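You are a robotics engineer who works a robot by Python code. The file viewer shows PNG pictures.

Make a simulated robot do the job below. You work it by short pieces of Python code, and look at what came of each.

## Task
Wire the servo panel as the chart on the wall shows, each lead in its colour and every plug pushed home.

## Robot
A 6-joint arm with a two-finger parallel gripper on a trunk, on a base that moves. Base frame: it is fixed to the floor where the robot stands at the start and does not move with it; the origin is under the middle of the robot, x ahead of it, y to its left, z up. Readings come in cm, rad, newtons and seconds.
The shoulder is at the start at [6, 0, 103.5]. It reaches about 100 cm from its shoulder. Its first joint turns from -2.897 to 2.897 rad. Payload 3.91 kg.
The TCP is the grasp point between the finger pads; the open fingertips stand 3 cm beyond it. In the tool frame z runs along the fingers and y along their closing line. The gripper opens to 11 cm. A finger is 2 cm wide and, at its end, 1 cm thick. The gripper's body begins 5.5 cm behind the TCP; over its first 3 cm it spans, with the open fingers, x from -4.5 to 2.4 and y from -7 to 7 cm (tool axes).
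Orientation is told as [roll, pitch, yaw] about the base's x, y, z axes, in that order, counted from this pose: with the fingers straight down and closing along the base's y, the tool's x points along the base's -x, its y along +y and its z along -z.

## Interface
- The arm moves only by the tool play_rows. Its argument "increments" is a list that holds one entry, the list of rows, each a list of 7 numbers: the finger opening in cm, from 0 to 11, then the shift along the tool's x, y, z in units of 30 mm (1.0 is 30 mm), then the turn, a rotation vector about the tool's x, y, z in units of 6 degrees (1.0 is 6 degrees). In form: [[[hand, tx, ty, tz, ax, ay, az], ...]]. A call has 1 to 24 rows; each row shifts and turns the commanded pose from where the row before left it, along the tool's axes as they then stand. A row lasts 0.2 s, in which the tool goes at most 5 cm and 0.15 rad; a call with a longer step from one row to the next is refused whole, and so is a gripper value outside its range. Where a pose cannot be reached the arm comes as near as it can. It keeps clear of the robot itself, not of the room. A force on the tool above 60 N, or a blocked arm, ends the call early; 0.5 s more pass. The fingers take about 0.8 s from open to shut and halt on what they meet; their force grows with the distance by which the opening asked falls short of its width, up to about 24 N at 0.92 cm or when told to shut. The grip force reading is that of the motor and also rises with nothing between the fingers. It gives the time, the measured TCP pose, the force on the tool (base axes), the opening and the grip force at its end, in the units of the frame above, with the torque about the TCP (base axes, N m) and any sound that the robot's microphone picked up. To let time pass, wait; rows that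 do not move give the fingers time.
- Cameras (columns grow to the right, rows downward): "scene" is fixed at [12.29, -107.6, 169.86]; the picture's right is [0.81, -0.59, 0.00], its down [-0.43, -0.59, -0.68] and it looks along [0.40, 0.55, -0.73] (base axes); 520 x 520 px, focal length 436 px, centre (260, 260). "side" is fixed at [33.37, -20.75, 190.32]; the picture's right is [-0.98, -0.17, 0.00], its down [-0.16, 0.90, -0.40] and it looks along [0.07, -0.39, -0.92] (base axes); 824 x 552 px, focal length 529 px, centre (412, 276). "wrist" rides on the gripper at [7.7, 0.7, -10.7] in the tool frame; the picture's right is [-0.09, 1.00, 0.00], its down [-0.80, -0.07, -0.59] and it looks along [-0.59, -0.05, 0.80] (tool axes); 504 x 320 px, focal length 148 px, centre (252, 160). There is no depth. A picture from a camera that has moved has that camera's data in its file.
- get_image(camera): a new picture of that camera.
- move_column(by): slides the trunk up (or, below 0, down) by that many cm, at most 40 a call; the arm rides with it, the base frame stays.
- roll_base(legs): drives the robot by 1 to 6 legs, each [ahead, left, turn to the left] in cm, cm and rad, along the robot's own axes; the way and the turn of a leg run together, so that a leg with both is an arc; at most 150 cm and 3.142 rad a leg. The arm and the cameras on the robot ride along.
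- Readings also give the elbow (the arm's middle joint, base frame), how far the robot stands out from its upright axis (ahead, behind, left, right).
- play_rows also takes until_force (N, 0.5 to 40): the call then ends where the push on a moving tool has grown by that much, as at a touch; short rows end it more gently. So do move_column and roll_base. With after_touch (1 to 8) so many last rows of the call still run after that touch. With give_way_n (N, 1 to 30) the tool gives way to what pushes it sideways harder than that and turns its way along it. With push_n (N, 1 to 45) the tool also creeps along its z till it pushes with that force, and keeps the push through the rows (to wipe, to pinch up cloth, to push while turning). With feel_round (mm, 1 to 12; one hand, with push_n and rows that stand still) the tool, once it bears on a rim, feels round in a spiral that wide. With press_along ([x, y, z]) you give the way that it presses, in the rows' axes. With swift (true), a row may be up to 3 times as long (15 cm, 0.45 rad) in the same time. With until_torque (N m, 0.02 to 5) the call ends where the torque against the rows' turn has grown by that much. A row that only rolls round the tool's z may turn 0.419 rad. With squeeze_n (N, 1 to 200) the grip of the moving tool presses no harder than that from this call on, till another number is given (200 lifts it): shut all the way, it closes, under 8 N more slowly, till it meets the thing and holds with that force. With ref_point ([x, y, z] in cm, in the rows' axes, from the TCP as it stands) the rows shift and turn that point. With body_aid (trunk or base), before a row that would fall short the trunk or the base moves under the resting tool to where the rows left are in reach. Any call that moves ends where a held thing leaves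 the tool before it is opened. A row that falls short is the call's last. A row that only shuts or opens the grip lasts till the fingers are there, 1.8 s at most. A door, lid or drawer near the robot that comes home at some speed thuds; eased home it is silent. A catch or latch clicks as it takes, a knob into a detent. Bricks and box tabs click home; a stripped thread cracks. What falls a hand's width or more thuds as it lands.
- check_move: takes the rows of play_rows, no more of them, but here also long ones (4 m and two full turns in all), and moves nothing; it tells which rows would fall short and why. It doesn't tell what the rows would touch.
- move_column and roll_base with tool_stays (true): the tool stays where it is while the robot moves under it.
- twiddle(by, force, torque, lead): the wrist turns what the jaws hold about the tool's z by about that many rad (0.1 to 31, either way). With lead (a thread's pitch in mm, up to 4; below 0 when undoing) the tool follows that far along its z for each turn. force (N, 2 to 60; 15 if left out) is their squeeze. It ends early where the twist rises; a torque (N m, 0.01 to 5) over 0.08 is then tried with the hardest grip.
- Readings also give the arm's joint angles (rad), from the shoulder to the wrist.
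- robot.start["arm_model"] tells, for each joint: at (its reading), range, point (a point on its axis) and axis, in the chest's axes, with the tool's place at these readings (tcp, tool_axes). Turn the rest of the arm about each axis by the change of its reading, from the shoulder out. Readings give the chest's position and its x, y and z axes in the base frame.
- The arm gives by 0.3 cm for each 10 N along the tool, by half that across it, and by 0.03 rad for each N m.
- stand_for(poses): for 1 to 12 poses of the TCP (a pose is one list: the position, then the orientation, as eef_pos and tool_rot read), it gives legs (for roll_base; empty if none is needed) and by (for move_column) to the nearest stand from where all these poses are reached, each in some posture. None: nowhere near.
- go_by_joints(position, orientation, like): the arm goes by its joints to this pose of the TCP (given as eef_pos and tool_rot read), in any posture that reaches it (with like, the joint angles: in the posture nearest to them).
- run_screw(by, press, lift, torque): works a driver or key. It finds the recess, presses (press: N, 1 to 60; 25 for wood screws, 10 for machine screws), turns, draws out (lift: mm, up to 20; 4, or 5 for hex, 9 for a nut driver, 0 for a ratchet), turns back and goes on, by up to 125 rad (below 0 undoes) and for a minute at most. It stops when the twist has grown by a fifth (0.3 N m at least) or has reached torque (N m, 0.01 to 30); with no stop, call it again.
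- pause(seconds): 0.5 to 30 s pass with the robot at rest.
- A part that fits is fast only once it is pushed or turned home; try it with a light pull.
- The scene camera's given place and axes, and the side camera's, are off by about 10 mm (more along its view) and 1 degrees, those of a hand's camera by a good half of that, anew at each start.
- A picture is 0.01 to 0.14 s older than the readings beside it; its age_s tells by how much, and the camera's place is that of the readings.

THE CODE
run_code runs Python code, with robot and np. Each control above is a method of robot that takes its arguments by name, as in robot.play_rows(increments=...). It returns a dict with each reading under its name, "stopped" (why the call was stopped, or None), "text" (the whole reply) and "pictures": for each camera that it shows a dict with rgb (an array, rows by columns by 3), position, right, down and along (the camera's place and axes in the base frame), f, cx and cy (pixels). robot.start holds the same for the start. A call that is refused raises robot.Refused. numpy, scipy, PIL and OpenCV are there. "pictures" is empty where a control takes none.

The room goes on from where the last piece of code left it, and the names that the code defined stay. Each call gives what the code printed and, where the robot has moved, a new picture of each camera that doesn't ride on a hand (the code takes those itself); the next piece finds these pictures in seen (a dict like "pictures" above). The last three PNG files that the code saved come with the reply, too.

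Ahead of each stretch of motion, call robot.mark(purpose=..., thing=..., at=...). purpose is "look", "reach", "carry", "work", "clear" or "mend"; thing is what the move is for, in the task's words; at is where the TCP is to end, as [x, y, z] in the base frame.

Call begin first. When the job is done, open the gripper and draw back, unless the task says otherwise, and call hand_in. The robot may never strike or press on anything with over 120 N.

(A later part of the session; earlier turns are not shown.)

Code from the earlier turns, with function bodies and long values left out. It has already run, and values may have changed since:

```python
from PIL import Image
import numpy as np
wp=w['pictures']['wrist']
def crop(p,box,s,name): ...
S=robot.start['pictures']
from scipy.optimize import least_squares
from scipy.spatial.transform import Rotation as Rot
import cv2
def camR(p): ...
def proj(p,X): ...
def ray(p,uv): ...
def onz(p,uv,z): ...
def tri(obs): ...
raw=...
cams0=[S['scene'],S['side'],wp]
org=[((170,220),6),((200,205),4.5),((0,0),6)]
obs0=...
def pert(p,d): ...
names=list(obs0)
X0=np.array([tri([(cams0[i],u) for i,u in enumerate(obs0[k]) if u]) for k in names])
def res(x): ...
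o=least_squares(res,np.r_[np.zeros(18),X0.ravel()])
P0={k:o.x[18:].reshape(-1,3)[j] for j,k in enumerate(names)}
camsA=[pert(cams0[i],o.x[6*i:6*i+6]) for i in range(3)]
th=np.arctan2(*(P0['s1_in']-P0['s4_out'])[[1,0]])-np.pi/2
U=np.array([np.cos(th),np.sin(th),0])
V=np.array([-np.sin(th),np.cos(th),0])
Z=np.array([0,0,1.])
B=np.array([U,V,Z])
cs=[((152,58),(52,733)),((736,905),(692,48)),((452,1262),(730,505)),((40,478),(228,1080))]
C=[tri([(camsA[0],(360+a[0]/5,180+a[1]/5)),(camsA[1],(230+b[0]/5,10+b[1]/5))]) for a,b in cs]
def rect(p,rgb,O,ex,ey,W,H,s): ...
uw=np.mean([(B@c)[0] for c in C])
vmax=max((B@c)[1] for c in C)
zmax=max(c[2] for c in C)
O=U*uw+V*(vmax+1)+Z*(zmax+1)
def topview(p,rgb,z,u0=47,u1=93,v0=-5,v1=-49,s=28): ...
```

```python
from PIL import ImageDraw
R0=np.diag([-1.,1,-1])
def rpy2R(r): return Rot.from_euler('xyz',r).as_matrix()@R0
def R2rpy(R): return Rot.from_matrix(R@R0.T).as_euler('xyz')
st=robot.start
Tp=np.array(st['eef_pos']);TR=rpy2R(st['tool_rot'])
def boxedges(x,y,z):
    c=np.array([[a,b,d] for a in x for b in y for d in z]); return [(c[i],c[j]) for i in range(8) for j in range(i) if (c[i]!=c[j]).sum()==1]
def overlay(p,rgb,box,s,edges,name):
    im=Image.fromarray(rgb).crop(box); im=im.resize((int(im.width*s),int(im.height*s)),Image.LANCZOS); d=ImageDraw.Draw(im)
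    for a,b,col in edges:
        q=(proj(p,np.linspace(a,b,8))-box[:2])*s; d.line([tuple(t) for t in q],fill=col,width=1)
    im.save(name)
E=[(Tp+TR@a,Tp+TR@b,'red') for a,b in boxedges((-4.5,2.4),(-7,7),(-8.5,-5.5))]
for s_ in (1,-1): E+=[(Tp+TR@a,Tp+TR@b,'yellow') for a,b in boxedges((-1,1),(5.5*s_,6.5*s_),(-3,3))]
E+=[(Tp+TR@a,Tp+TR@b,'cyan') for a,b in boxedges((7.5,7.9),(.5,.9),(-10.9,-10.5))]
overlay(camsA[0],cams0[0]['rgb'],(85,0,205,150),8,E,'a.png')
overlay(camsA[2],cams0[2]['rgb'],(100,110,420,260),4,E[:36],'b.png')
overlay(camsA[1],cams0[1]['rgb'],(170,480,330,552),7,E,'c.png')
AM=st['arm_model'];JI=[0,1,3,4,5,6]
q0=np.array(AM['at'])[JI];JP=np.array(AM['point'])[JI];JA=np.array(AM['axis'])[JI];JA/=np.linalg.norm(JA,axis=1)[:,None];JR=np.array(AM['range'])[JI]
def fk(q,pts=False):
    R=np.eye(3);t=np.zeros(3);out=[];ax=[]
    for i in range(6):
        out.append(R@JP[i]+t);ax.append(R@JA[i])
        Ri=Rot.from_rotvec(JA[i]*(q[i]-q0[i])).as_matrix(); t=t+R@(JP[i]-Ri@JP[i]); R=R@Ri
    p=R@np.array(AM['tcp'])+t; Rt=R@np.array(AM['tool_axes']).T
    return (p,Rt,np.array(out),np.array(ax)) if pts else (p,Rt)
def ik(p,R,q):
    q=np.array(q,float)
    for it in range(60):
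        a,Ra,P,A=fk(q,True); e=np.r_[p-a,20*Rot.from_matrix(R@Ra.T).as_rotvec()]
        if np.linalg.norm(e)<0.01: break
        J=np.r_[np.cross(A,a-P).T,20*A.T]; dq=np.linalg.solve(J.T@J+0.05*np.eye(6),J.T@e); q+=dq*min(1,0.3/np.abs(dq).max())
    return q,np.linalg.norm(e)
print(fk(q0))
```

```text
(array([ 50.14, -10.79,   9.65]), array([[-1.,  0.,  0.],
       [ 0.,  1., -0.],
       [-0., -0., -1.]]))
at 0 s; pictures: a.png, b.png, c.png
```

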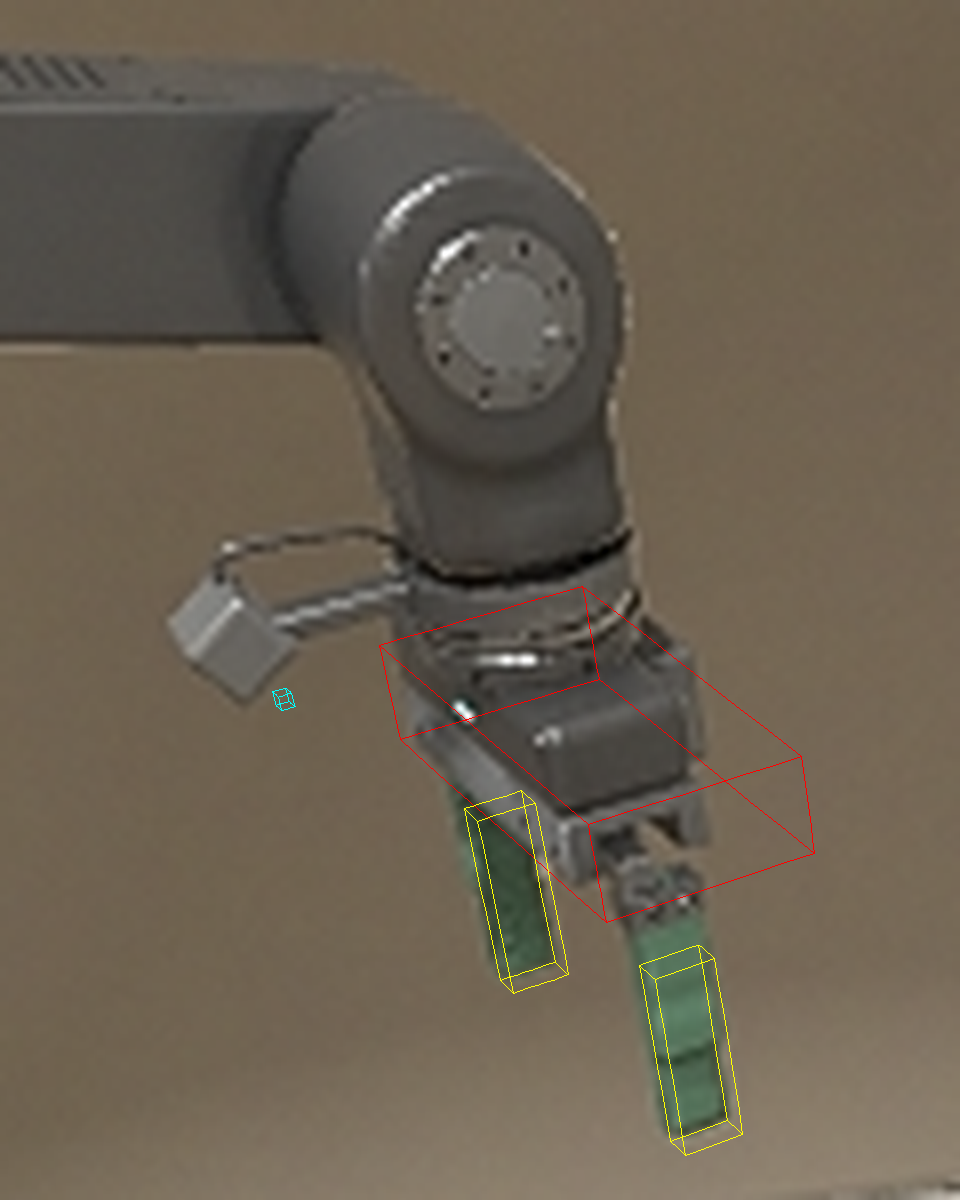

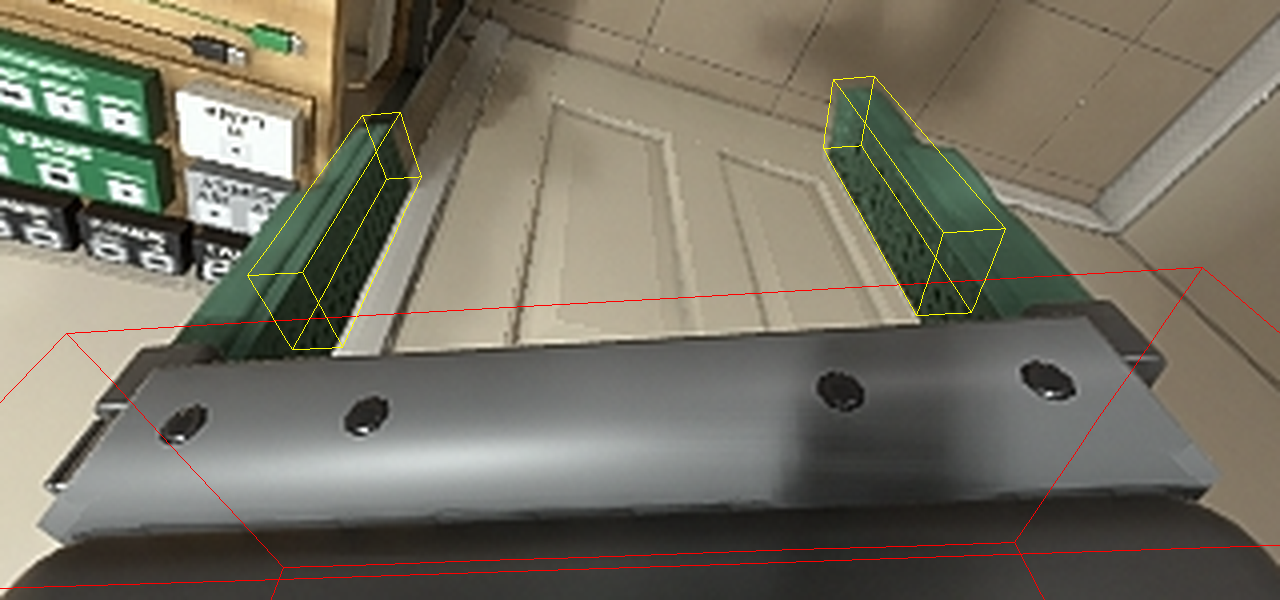

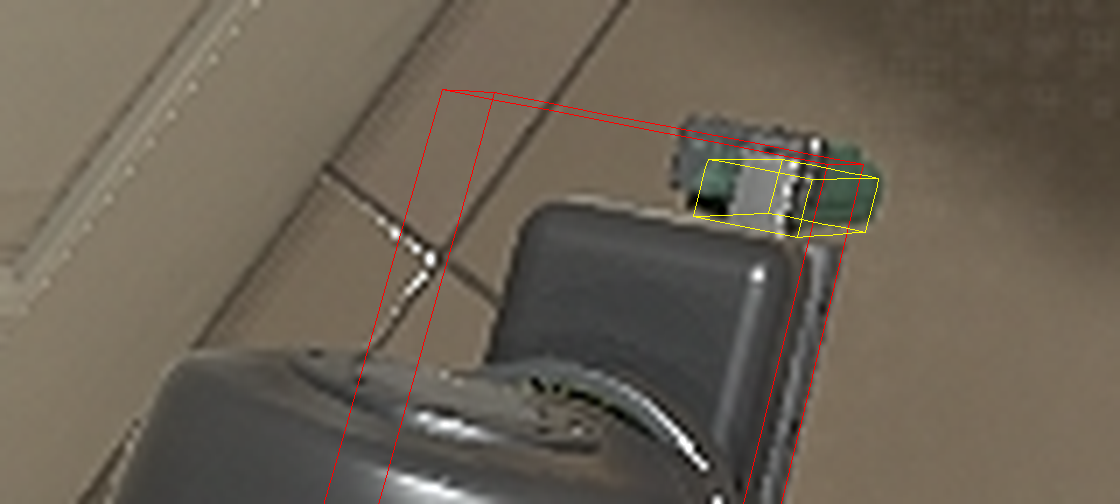

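```python
def W(b): return B.T@np.array(b,float)      # bench -> base
def toolR(t,n,a):
    t=np.array(t,float);n=np.array(n,float);a=np.radians(a)
    z=-np.cos(a)*n+np.sin(a)*t; x=np.sin(a)*n+np.cos(a)*t; return np.array([x,np.cross(z,x),z]).T
def tcp_for(tip,R): return tip-3*R[:,2]
poses=[]
for u in (49.4,68.3):
    poses.append(('ga%d'%u,W([u,-15,82.2]),toolR(V,Z,45)));poses.append(('gb%d'%u,W([u,-41.5,82.2]),toolR(-V,Z,45)))
for u,v in ((89.3,-10.7),(89.3,-41.8),(74.9,-12.7),(74.9,-41.8),(82,-26)):
    poses.append(('i%d%d'%(u,v),W([u,v,86]),toolR(-Z,-U,45)))
for ph in (-60,0,60):
    t=-U*np.cos(np.radians(ph))+V*np.sin(np.radians(ph)); poses.append(('s%d'%ph,W([74,-26,85.3]),toolR(t,Z,35)))
for bu,bv,h in ((14,-24,103.4),(14,-24,78),(14,-24,68),(16,-8,85),(16,-5,103.4)):
    ch=W([bu,bv,h]); print(bu,bv,h)
    for nme,tip,R in poses:
        q,e=ik(tcp_for(tip,R)-ch,R,[.4,.5,1.4,0,1.2,0])
        print('  ',nme,q,round(e,2),'LIM' if ((q<JR[:,0])|(q>JR[:,1])).any() else '')
```

```text
14 -24 103.4
   ga49 [0.62 0.83 1.94 1.05 0.92 0.46] 0.0 
   gb49 [ 0.55  0.87  2.3  -1.74  0.79  0.04] 0.0 
   ga68 [0.53 0.97 1.42 0.91 1.1  0.87] 0.01 
   gb68 [ 0.42  0.99  1.73 -1.2   0.86 -0.57] 0.0 
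   i89-10 [ 0.3   0.98  1.49 -2.56  0.13  2.64] 0.0 
   i89-41 [ 0.69  0.98  1.2   0.82  0.27 -1.  ] 0.0 
   i74-12 [ 0.1   0.77  1.71  1.11 -0.23 -0.88] 0.0 
   i74-41 [ 0.87  0.81  1.58  1.5   0.33 -1.84] 0.0 
   i82-26 [ 0.36  0.86  1.64  0.21 -0.15 -0.18] 0.0 
   s-60 [ 0.19  1.06  1.2  -0.45  1.35 -0.63] 0.0 
   s0 [0.37 1.17 0.85 0.02 1.73 0.03] 0.0 
   s60 [0.57 1.07 1.   0.46 1.5  0.75] 0.0 
14 -24 78
   ga49 [0.58 0.15 1.81 0.78 1.42 1.18] 0.0 
   gb49 [ 0.38  0.16  2.09 -0.9   1.13 -1.04] 0.0 
   ga68 [0.51 0.53 1.31 0.79 1.46 1.3 ] 0.0 
   gb68 [ 0.38  0.54  1.57 -0.86  1.21 -1.16] 0.0 
   i89-10 [ 0.09  0.61  1.28 -0.44  0.53  0.61] 0.01 
   i89-41 [ 0.66  0.65  1.08  0.29  0.66 -0.41] 0.0 
   i74-12 [ 0.05  0.31  1.76 -0.67  0.41  0.89] 0.0 
   i74-41 [ 0.75  0.37  1.48  0.44  0.59 -0.63] 0.0 
   i82-26 [ 0.36  0.43  1.49 -0.08  0.44  0.1 ] 0.0 
   s-60 [ 0.19  0.77  0.96 -0.45  1.82 -0.86] 0.0 
   s0 [0.37 0.94 0.58 0.02 2.24 0.04] 0.0 LIM
   s60 [0.57 0.79 0.76 0.5  1.96 0.99] 0.0 
14 -24 68
   ga49 [0.58 0.03 1.62 0.77 1.64 1.39] 0.0 
   gb49 [ 0.36  0.02  1.89 -0.81  1.36 -1.3 ] 0.0 
   ga68 [0.51 0.44 1.15 0.78 1.63 1.48] 0.0 
   gb68 [ 0.38  0.45  1.4  -0.8   1.4  -1.36] 0.0 
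   i89-10 [ 0.09  0.55  1.07 -0.32  0.79  0.45] 0.0 
   i89-41 [ 0.65  0.6   0.89  0.23  0.89 -0.32] 0.01 
   i74-12 [ 0.03  0.22  1.53 -0.42  0.69  0.6 ] 0.0 
   i74-41 [ 0.74  0.29  1.31  0.33  0.82 -0.47] 0.0 
   i82-26 [ 0.36  0.35  1.3  -0.05  0.71  0.07] 0.0 
   s-60 [ 0.19  0.75  0.73 -0.5   2.05 -0.98] 0.0 LIM
   s0 [0.37 0.96 0.25 0.03 2.54 0.05] 0.0 LIM
   s60 [0.57 0.77 0.52 0.57 2.2  1.14] 0.0 LIM
16 -8 85
   ga49 [1.01 0.42 1.75 0.62 1.51 0.75] 0.0 
   gb49 [ 0.97  0.38  2.12 -1.37  0.66 -0.98] 0.0 
   ga68 [0.82 0.7  1.27 0.7  1.56 1.01] 0.0 
   gb68 [ 0.73  0.67  1.61 -1.04  0.89 -1.19] 0.01 
   i89-10 [ 0.38  0.62  1.41 -0.06  0.32  0.08] 0.01 
   i89-41 [ 0.93  0.84  0.92  0.55  0.75 -0.81] 0.0 
   i74-12 [ 0.42  0.35  1.81  0.05  0.19 -0.06] 0.0 
   i74-41 [ 1.09  0.61  1.3   0.74  0.72 -1.12] 0.0 
   i82-26 [ 0.72  0.55  1.42  0.52  0.46 -0.7 ] 0.0 
   s-60 [ 0.46  0.78  1.16 -0.54  1.52 -0.98] 0.0 
   s0 [ 0.61  1.    0.68 -0.13  2.06 -0.23] 0.01 LIM
   s60 [0.81 0.94 0.7  0.38 1.98 0.71] 0.0 
16 -5 103.4
   ga49 [1.08 0.88 1.75 0.65 1.16 0.43] 0.0 
   gb49 [ 1.19  0.89  2.11 -2.24  0.69 -0.16] 0.0 
   ga68 [0.87 1.03 1.27 0.71 1.33 0.75] 0.0 
   gb68 [ 0.84  1.02  1.64 -1.48  0.7  -0.7 ] 0.0 
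   i89-10 [ 0.46  0.92  1.39  0.69  0.07 -0.73] 0.01 
   i89-41 [ 0.99  1.11  0.92  0.8   0.57 -1.15] 0.01 
   i74-12 [ 0.75  0.76  1.76  2.06  0.28 -2.33] 0.0 
   i74-41 [ 1.16  0.93  1.29  1.09  0.58 -1.61] 0.0 
   i82-26 [ 0.85  0.88  1.41  1.22  0.33 -1.52] 0.0 
   s-60 [ 0.51  1.04  1.27 -0.6   1.18 -0.82] 0.0 
   s0 [ 0.65  1.22  0.78 -0.14  1.74 -0.23] 0.0 
   s60 [0.85 1.18 0.77 0.33 1.71 0.56] 0.0
at 0 s; pictures: none, as the robot has not moved
```

```python
import pickle,time
LOG=[]   # wrist views
class St: pass
cur=St()
def upd(r):
    cur.r=r;cur.p=np.array(r['eef_pos'],float);cur.R=rpy2R(r['tool_rot']);cur.q=np.array(r['joint angles'])[JI];cur.ch=np.array(r['chest position']);cur.chR=np.array(r['chest axes']).T
    return r
def show(r=None):
    r=r or cur.r
    print('t',r['clock'],'tip',B@(cur.p+3*cur.R[:,2]),'F',B@np.array(r['ft_force']),'T',B@np.array(r['ft_torque']),'w',r['gripper_width'],r['gripper_force'],'q',cur.q,'ch',round(cur.ch[2],1),'stop',r['stopped'])
def snap(tag=''):
    p=robot.get_image(camera='wrist')['pictures']['wrist']; p=dict(p);p['tcp']=cur.p.copy();p['R']=cur.R.copy();p['tag']=tag;p['w']=cur.r['gripper_width'];LOG.append(p);return p
upd(robot.start); wp0=dict(wp);wp0.update(tcp=cur.p.copy(),R=cur.R.copy(),tag='start',w=11);LOG.append(wp0)
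d=W([16,-24,0])
robot.mark(purpose='reach',thing='first black lead',at=list(cur.p+d))
r=upd(robot.roll_base(legs=[[float(d[0]),float(d[1]),0.0]]));print(r['text'])
p=snap('stand');crop(p,(0,0,504,320),2.5,'a.png')
```

```text
clock: 2.2
eef_pos: [55.67, -38.61, 112.97]
tool_rot: [0.0, 0.002, 0.004]
ft_force: [-0.4, -0.1, -0.1]
ft_torque: [-0.02, -0.03, 0.0]
gripper_width: 11.0
gripper_force: 0.2
joint angles: [0.098, 0.367, 0.0, 1.398, 0.0, 1.379, -0.098]
elbow: [22.12, -29.0, 145.57]
trunk travel left (down, up): [-45.0, 9.0]
robot x, y, heading: [4.97, -27.79, 0.005]
stands out: [54.8, 28.0, 28.0, 28.0]
chest position: [5.31, -27.93, 103.46]
chest axes: [[1.0, 0.0032, -0.0008], [-0.0032, 1.0, 0.0003], [0.0008, -0.0003, 1.0]]
at 2 s; pictures: scene, side, a.png
```

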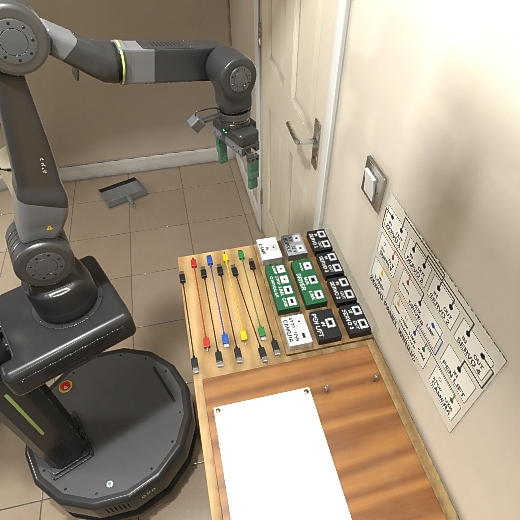

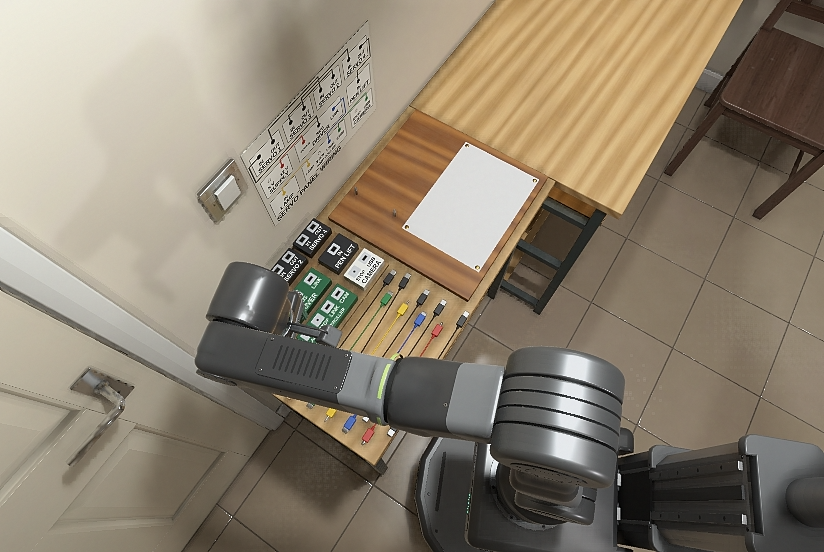

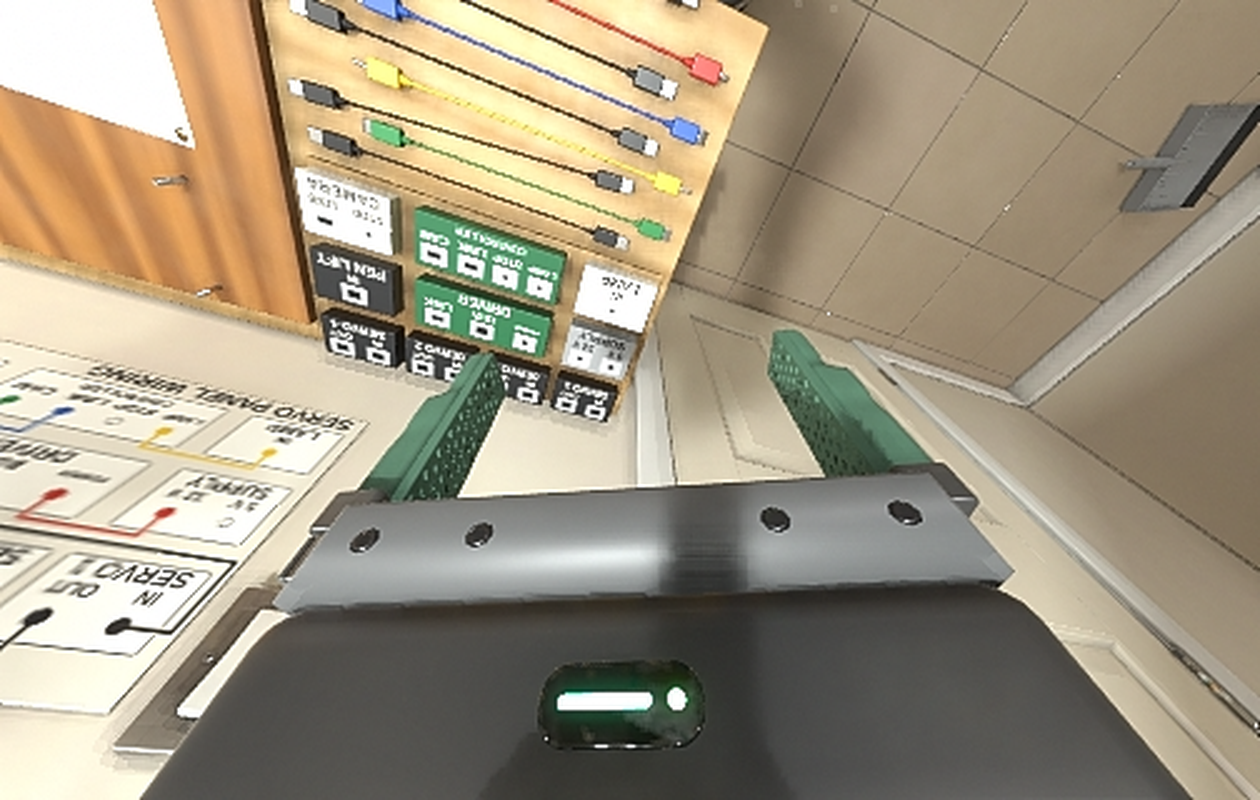

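```python
from scipy.spatial.transform import Slerp
from scipy.interpolate import CubicSpline, PchipInterpolator
def tip(): return cur.p+3*cur.R[:,2]
def path(wps,vmax=3.5,wmax=0.125,start=None,ease=True,nmin=2):
    """wps: list of (tip position in base, R). returns list of (tcp,R) per row, smooth."""
    s0=start or (tip(),cur.R)
    P=[s0[0]]+[w[0] for w in wps];Rs=[s0[1]]+[w[1] for w in wps]
    seg=[max(np.linalg.norm(P[i+1]-P[i])/vmax,np.linalg.norm(Rot.from_matrix(Rs[i].T@Rs[i+1]).as_rotvec())/wmax,1e-3) for i in range(len(P)-1)]
    T=np.r_[0,np.cumsum(seg)]
    Pb=np.array(P)@B.T
    f=PchipInterpolator(T,Pb) if len(P)>2 else (lambda t:np.array([np.interp(t,T,Pb[:,k]) for k in range(3)]).T)
    sl=Slerp(T,Rot.from_matrix(np.array(Rs)))
    n=max(nmin,int(np.ceil(T[-1]+(1.5 if ease else 0))))
    while True:
        wgt=np.ones(n)
        if ease and n>=4: wgt[0]=wgt[-1]=.45;wgt[1]=min(wgt[1],.85);wgt[-2]=min(wgt[-2],.8)
        t=np.clip(np.cumsum(wgt)/wgt.sum()*T[-1],0,T[-1])
        pp=f(t)@B;RR=sl(t).as_matrix()
        out=[(pp[i]-3*RR[i][:,2],RR[i]) for i in range(n)]
        pr=[(s0[0]-3*s0[1][:,2],s0[1])]+out
        ok=all(np.linalg.norm(pr[i+1][0]-pr[i][0])<4.8 and np.linalg.norm(Rot.from_matrix(pr[i][1].T@pr[i+1][1]).as_rotvec())<0.146 for i in range(n))
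        if ok: return out
        n+=1
def torows(pl,hand,p=None,R=None):
    p=cur.p if p is None else p;R=cur.R if R is None else R;rows=[]
    hs=hand if np.ndim(hand) else [hand]*len(pl)
    for (a,Ra),h in zip(pl,hs):
        rows.append([float(h)]+[float(x) for x in R.T@(a-p)/3]+[float(x) for x in Rot.from_matrix(R.T@Ra).as_rotvec()/np.radians(6)]);p,R=a,Ra
    return rows
WALL=91.7;TABLE=81.3;TOP=84.55
def hand_pts(w=2.):
    pts=[]
    for x in (-2.4,2.4):
        for y in np.linspace(-7,7,5):
            for z in(-5.5,-11): pts.append((x,y,z))
    for y in(-3.5,0,3.5):
        for z in(-5.5,-11): pts.append((-4.5,y,z))
    for c in [(8.7,-10.0),(6.7,-11.4),(10.5,-12.4),(8.5,-13.9)]:
        for y in(-1.3,2.7): pts.append((c[0],y,c[1]))
    return np.array(pts)
HP=hand_pts()
def floor_at(b):
    u,v=b[...,0],b[...,1]
    h=np.where((u>48.5)&(v<-7),TABLE,0.)
    h=np.where((u>49)&(v<-45),82.7,h)
    return np.where((u>70.6)&(v<-8.5)&(v>-44),TOP,h)
def check(pl,dz=0,verbose=True):
    q=cur.q.copy();ch=cur.ch+Z*dz;Q=[];wl=[];fl=[];es=[]
    for a,Ra in pl:
        q,e=ik(cur.chR.T@(a-ch),cur.chR.T@Ra,q);Q.append(q.copy());es.append(e)
        _,_,P,A=fk(q,True);P=P@cur.chR.T+ch;A=A@cur.chR.T
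        hb=(a+HP@Ra.T)@B.T
        wpts=np.array([P[4]+A[4]*s for s in (-4.7,3,10.7)])@B.T;ab=B@A[4]
        wl.append(min((WALL-hb[:,0]).min(),(WALL-wpts[:,0]-4.5*np.sqrt(1-ab[0]**2)).min()))
        fa=np.linspace(P[2],P[4]+A[4]*6.5,5)@B.T
        fl.append(min((hb[:,2]-floor_at(hb)).min(),(wpts[:,2]-4.5-floor_at(wpts)).min(),(fa[:,2]-6-floor_at(fa)).min()))
    Q=np.array(Q);dq=np.abs(np.diff(np.r_[[cur.q],Q],axis=0))[(1 if dz else 0):]
    info=dict(n=len(pl),wall=round(min(wl),1),floor=round(min(fl),1),lim=round(min((Q-JR[:,0]).min(),(JR[:,1]-Q).min()),2),j6=(round(Q[:,4].min(),2),round(Q[:,4].max(),2)),dq=round(dq.max(),2) if len(dq) else 0,err=round(max(es),2))
    if verbose: print({k:(tuple(map(float,v)) if isinstance(v,tuple) else float(v)) for k,v in info.items()},'qend',Q[-1])
    return info
def play(pl,hand,**kw):
    hs=list(hand) if np.ndim(hand) else [hand]*len(pl)
    rows=torows(pl,hs)
    for i in range(0,len(rows),24):
        r=upd(robot.play_rows(increments=[rows[i:i+24]],**kw))
        if r['stopped']: break
    return r
def mark(purpose,thing,tp,R): robot.mark(purpose=purpose,thing=thing,at=[float(x) for x in tp-3*R[:,2]])
Rg=toolR(-V,Z,45)
pl=path([(W([68,-41.6,82.1+5+21]),Rg)]);check(pl)
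print(robot.check_move(increments=[torows(pl,3)])['text'])
check([(W([68.25,-41.6,82.1])-3*Rg[:,2],Rg)],dz=-21)
```

```text
{'n': 13.0, 'wall': 15.4, 'floor': 26.4, 'lim': 0.53, 'j6': (1.2, 1.48), 'dq': 0.11, 'err': 0.0} qend [ 0.4   0.5   1.63 -0.86  1.2  -1.15]
every row is in reach
{'n': 1.0, 'wall': 16.4, 'floor': 0.4, 'lim': 0.9, 'j6': (1.11, 1.11), 'dq': 0.0, 'err': 0.0} qend [ 0.4   0.57  1.69 -0.91  1.11 -1.04]
at 2 s; pictures: scene, side
```

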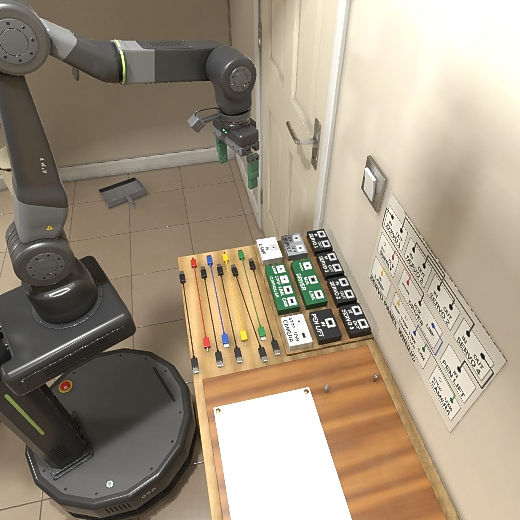

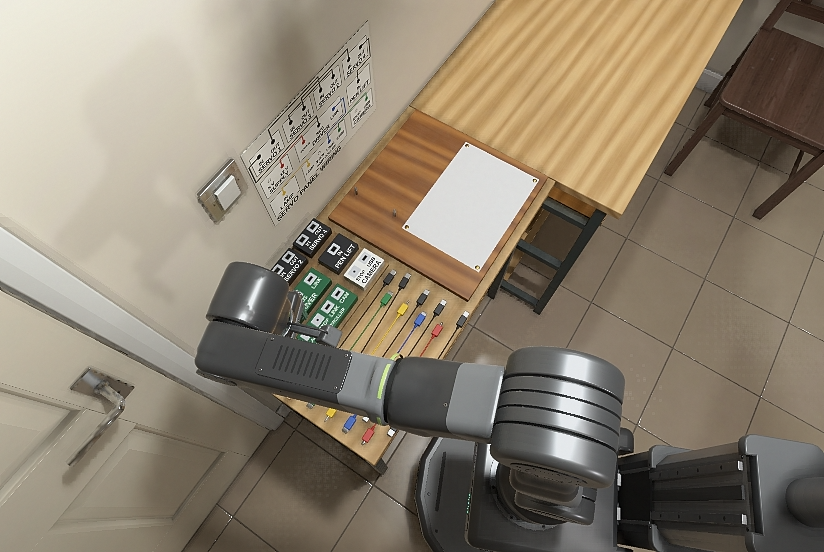

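```python
mark('reach','first black lead, right plug',W([68,-39.8,86.0]),Rg)
pl=path([(W([68,-39.8,107.0]),Rg)])
r=play(pl,list(np.linspace(10,2.3,len(pl)-3))+[2.3]*3);show()
print('err',B@(cur.p-pl[-1][0]),Rot.from_matrix(cur.R@Rg.T).as_rotvec())
p1=snap('above')
r=upd(robot.move_column(by=-21));show()
p2=snap('pre')
crop(p1,(0,0,504,320),2.5,'a.png');crop(p2,(0,0,504,320),2.5,'b.png');crop(p2,(200,80,300,180),10,'c.png')
```

```text
t 6.0 tip [ 67.94 -39.9  107.04] F [0.24 0.21 0.1 ] T [ 0.   -0.01  0.02] w 2.23 0.2 q [ 0.36  0.5   1.65 -0.85  1.2  -1.11] ch 103.5 stop None
err [-0.06 -0.1   0.05] [0. 0. 0.]
t 9.2 tip [ 68.17 -39.83  86.16] F [ 0.13 -0.05 -0.5 ] T [-0.    0.01  0.01] w 2.23 0.0 q [ 0.36  0.5   1.65 -0.85  1.2  -1.11] ch 82.5 stop None
at 9 s; pictures: scene, side, a.png, b.png, c.png
```

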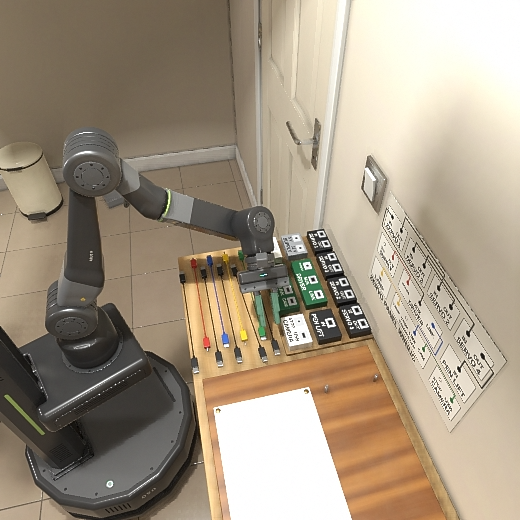

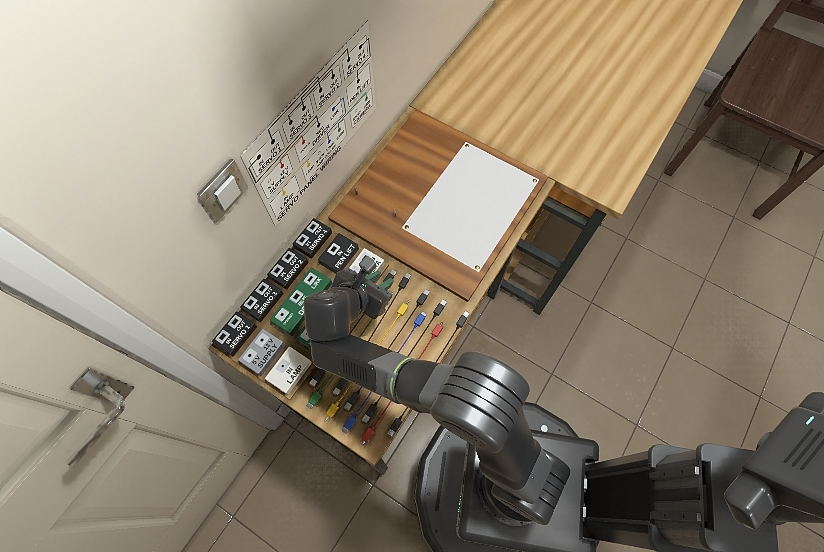

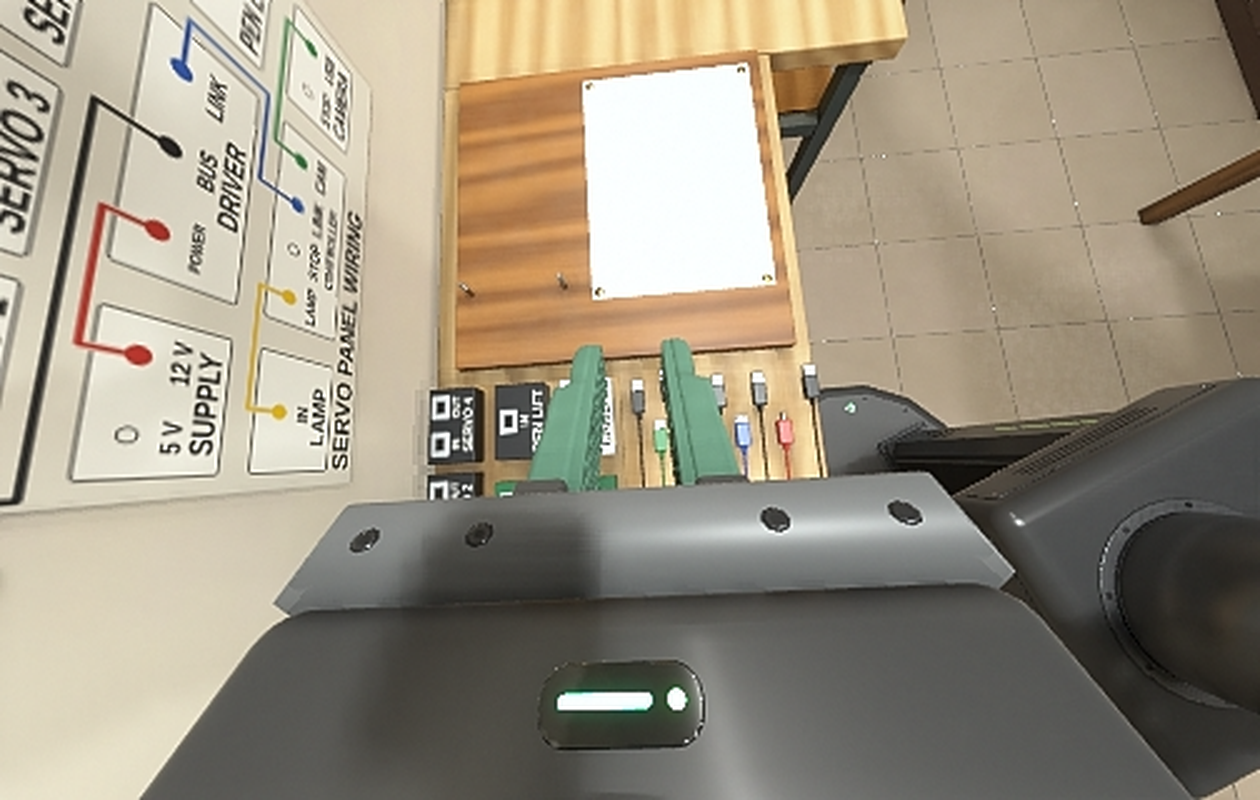

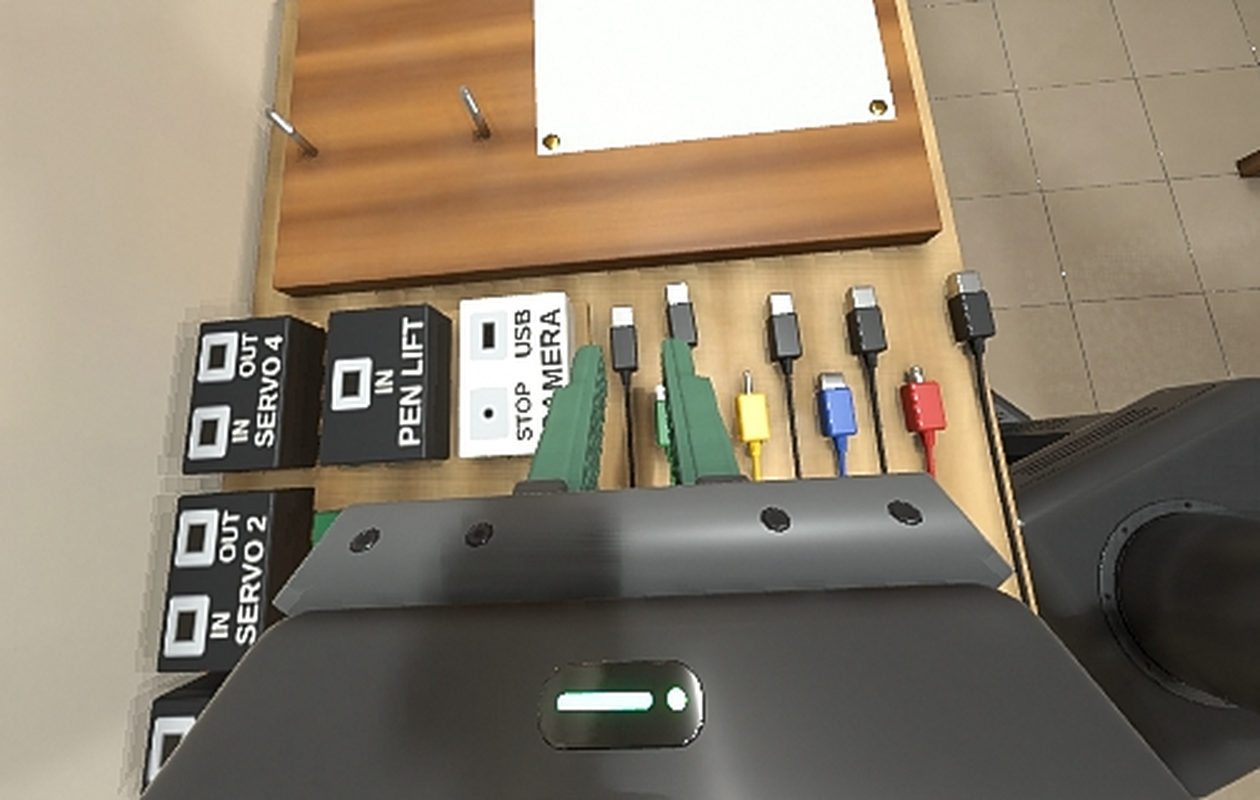

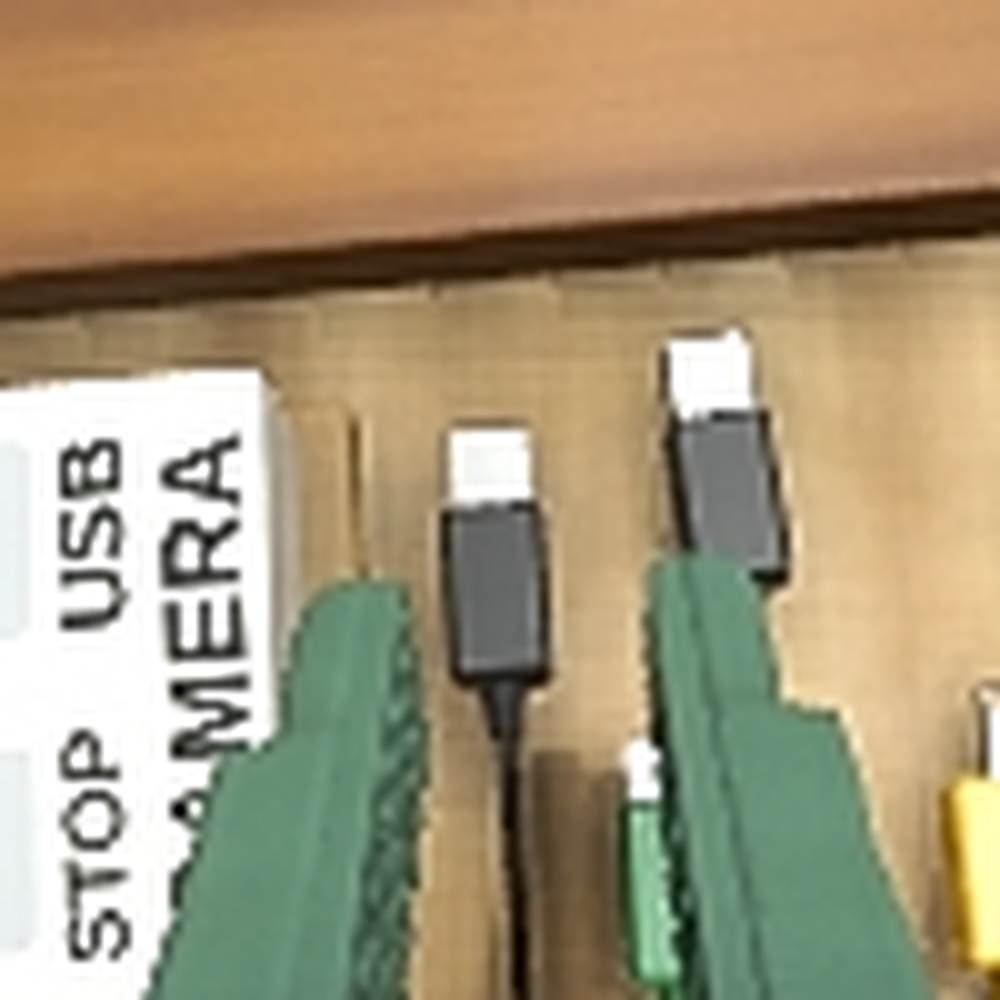

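```python
# nominal hand-eye from the picture data
def he_of(p): return p['R'].T@(np.array(p['position'])-p['tcp']), camR(p)@p['R']
for p in LOG: print(p['tag'],he_of(p)[0],he_of(p)[1].ravel().round(4).tolist())
HE0=(np.mean([he_of(p)[0] for p in LOG],0),Rot.from_matrix([he_of(p)[1] for p in LOG]).mean().as_matrix())
HE=np.zeros(6)
def wcam(p,he=None,dp=np.zeros(6),f=None):
    he=HE if he is None else he
    R=Rot.from_rotvec(dp[3:]).as_matrix()@p['R'];t=p['tcp']+dp[:3]
    Rc=HE0[1]@Rot.from_rotvec(he[3:]).as_matrix().T@R.T
    return dict(position=t+R@(HE0[0]+he[:3]),right=Rc[0],down=Rc[1],along=Rc[2],f=f or p['f'],cx=p['cx'],cy=p['cy'],rgb=p['rgb'])
ims=[topview(wcam(p),p['rgb'],84.55,68,93,-6,-47,20) for p in LOG]
Image.fromarray(np.vstack([np.hstack(ims[:2]),np.hstack(ims[2:])])).save('a.png')
crop(p2,(55,110,235,280),7,'b.png');crop(p2,(290,95,410,195),10,'c.png')
```

```text
start [  7.87   0.71 -10.73] [-0.0871, 0.9962, 0.0006, -0.8013, -0.0697, -0.5942, -0.5919, -0.0523, 0.8044]
stand [  7.89   0.67 -10.84] [-0.0897, 0.9959, 0.0004, -0.8002, -0.0719, -0.5954, -0.5929, -0.0538, 0.8035]
above [  7.77   0.78 -10.81] [-0.0891, 0.996, -0.0018, -0.802, -0.0728, -0.5928, -0.5906, -0.0514, 0.8053]
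pre [  7.8    0.86 -10.71] [-0.0898, 0.9959, 0.0001, -0.8019, -0.0722, -0.593, -0.5906, -0.0533, 0.8052]
at 9 s; pictures: a.png, b.png, c.png
```

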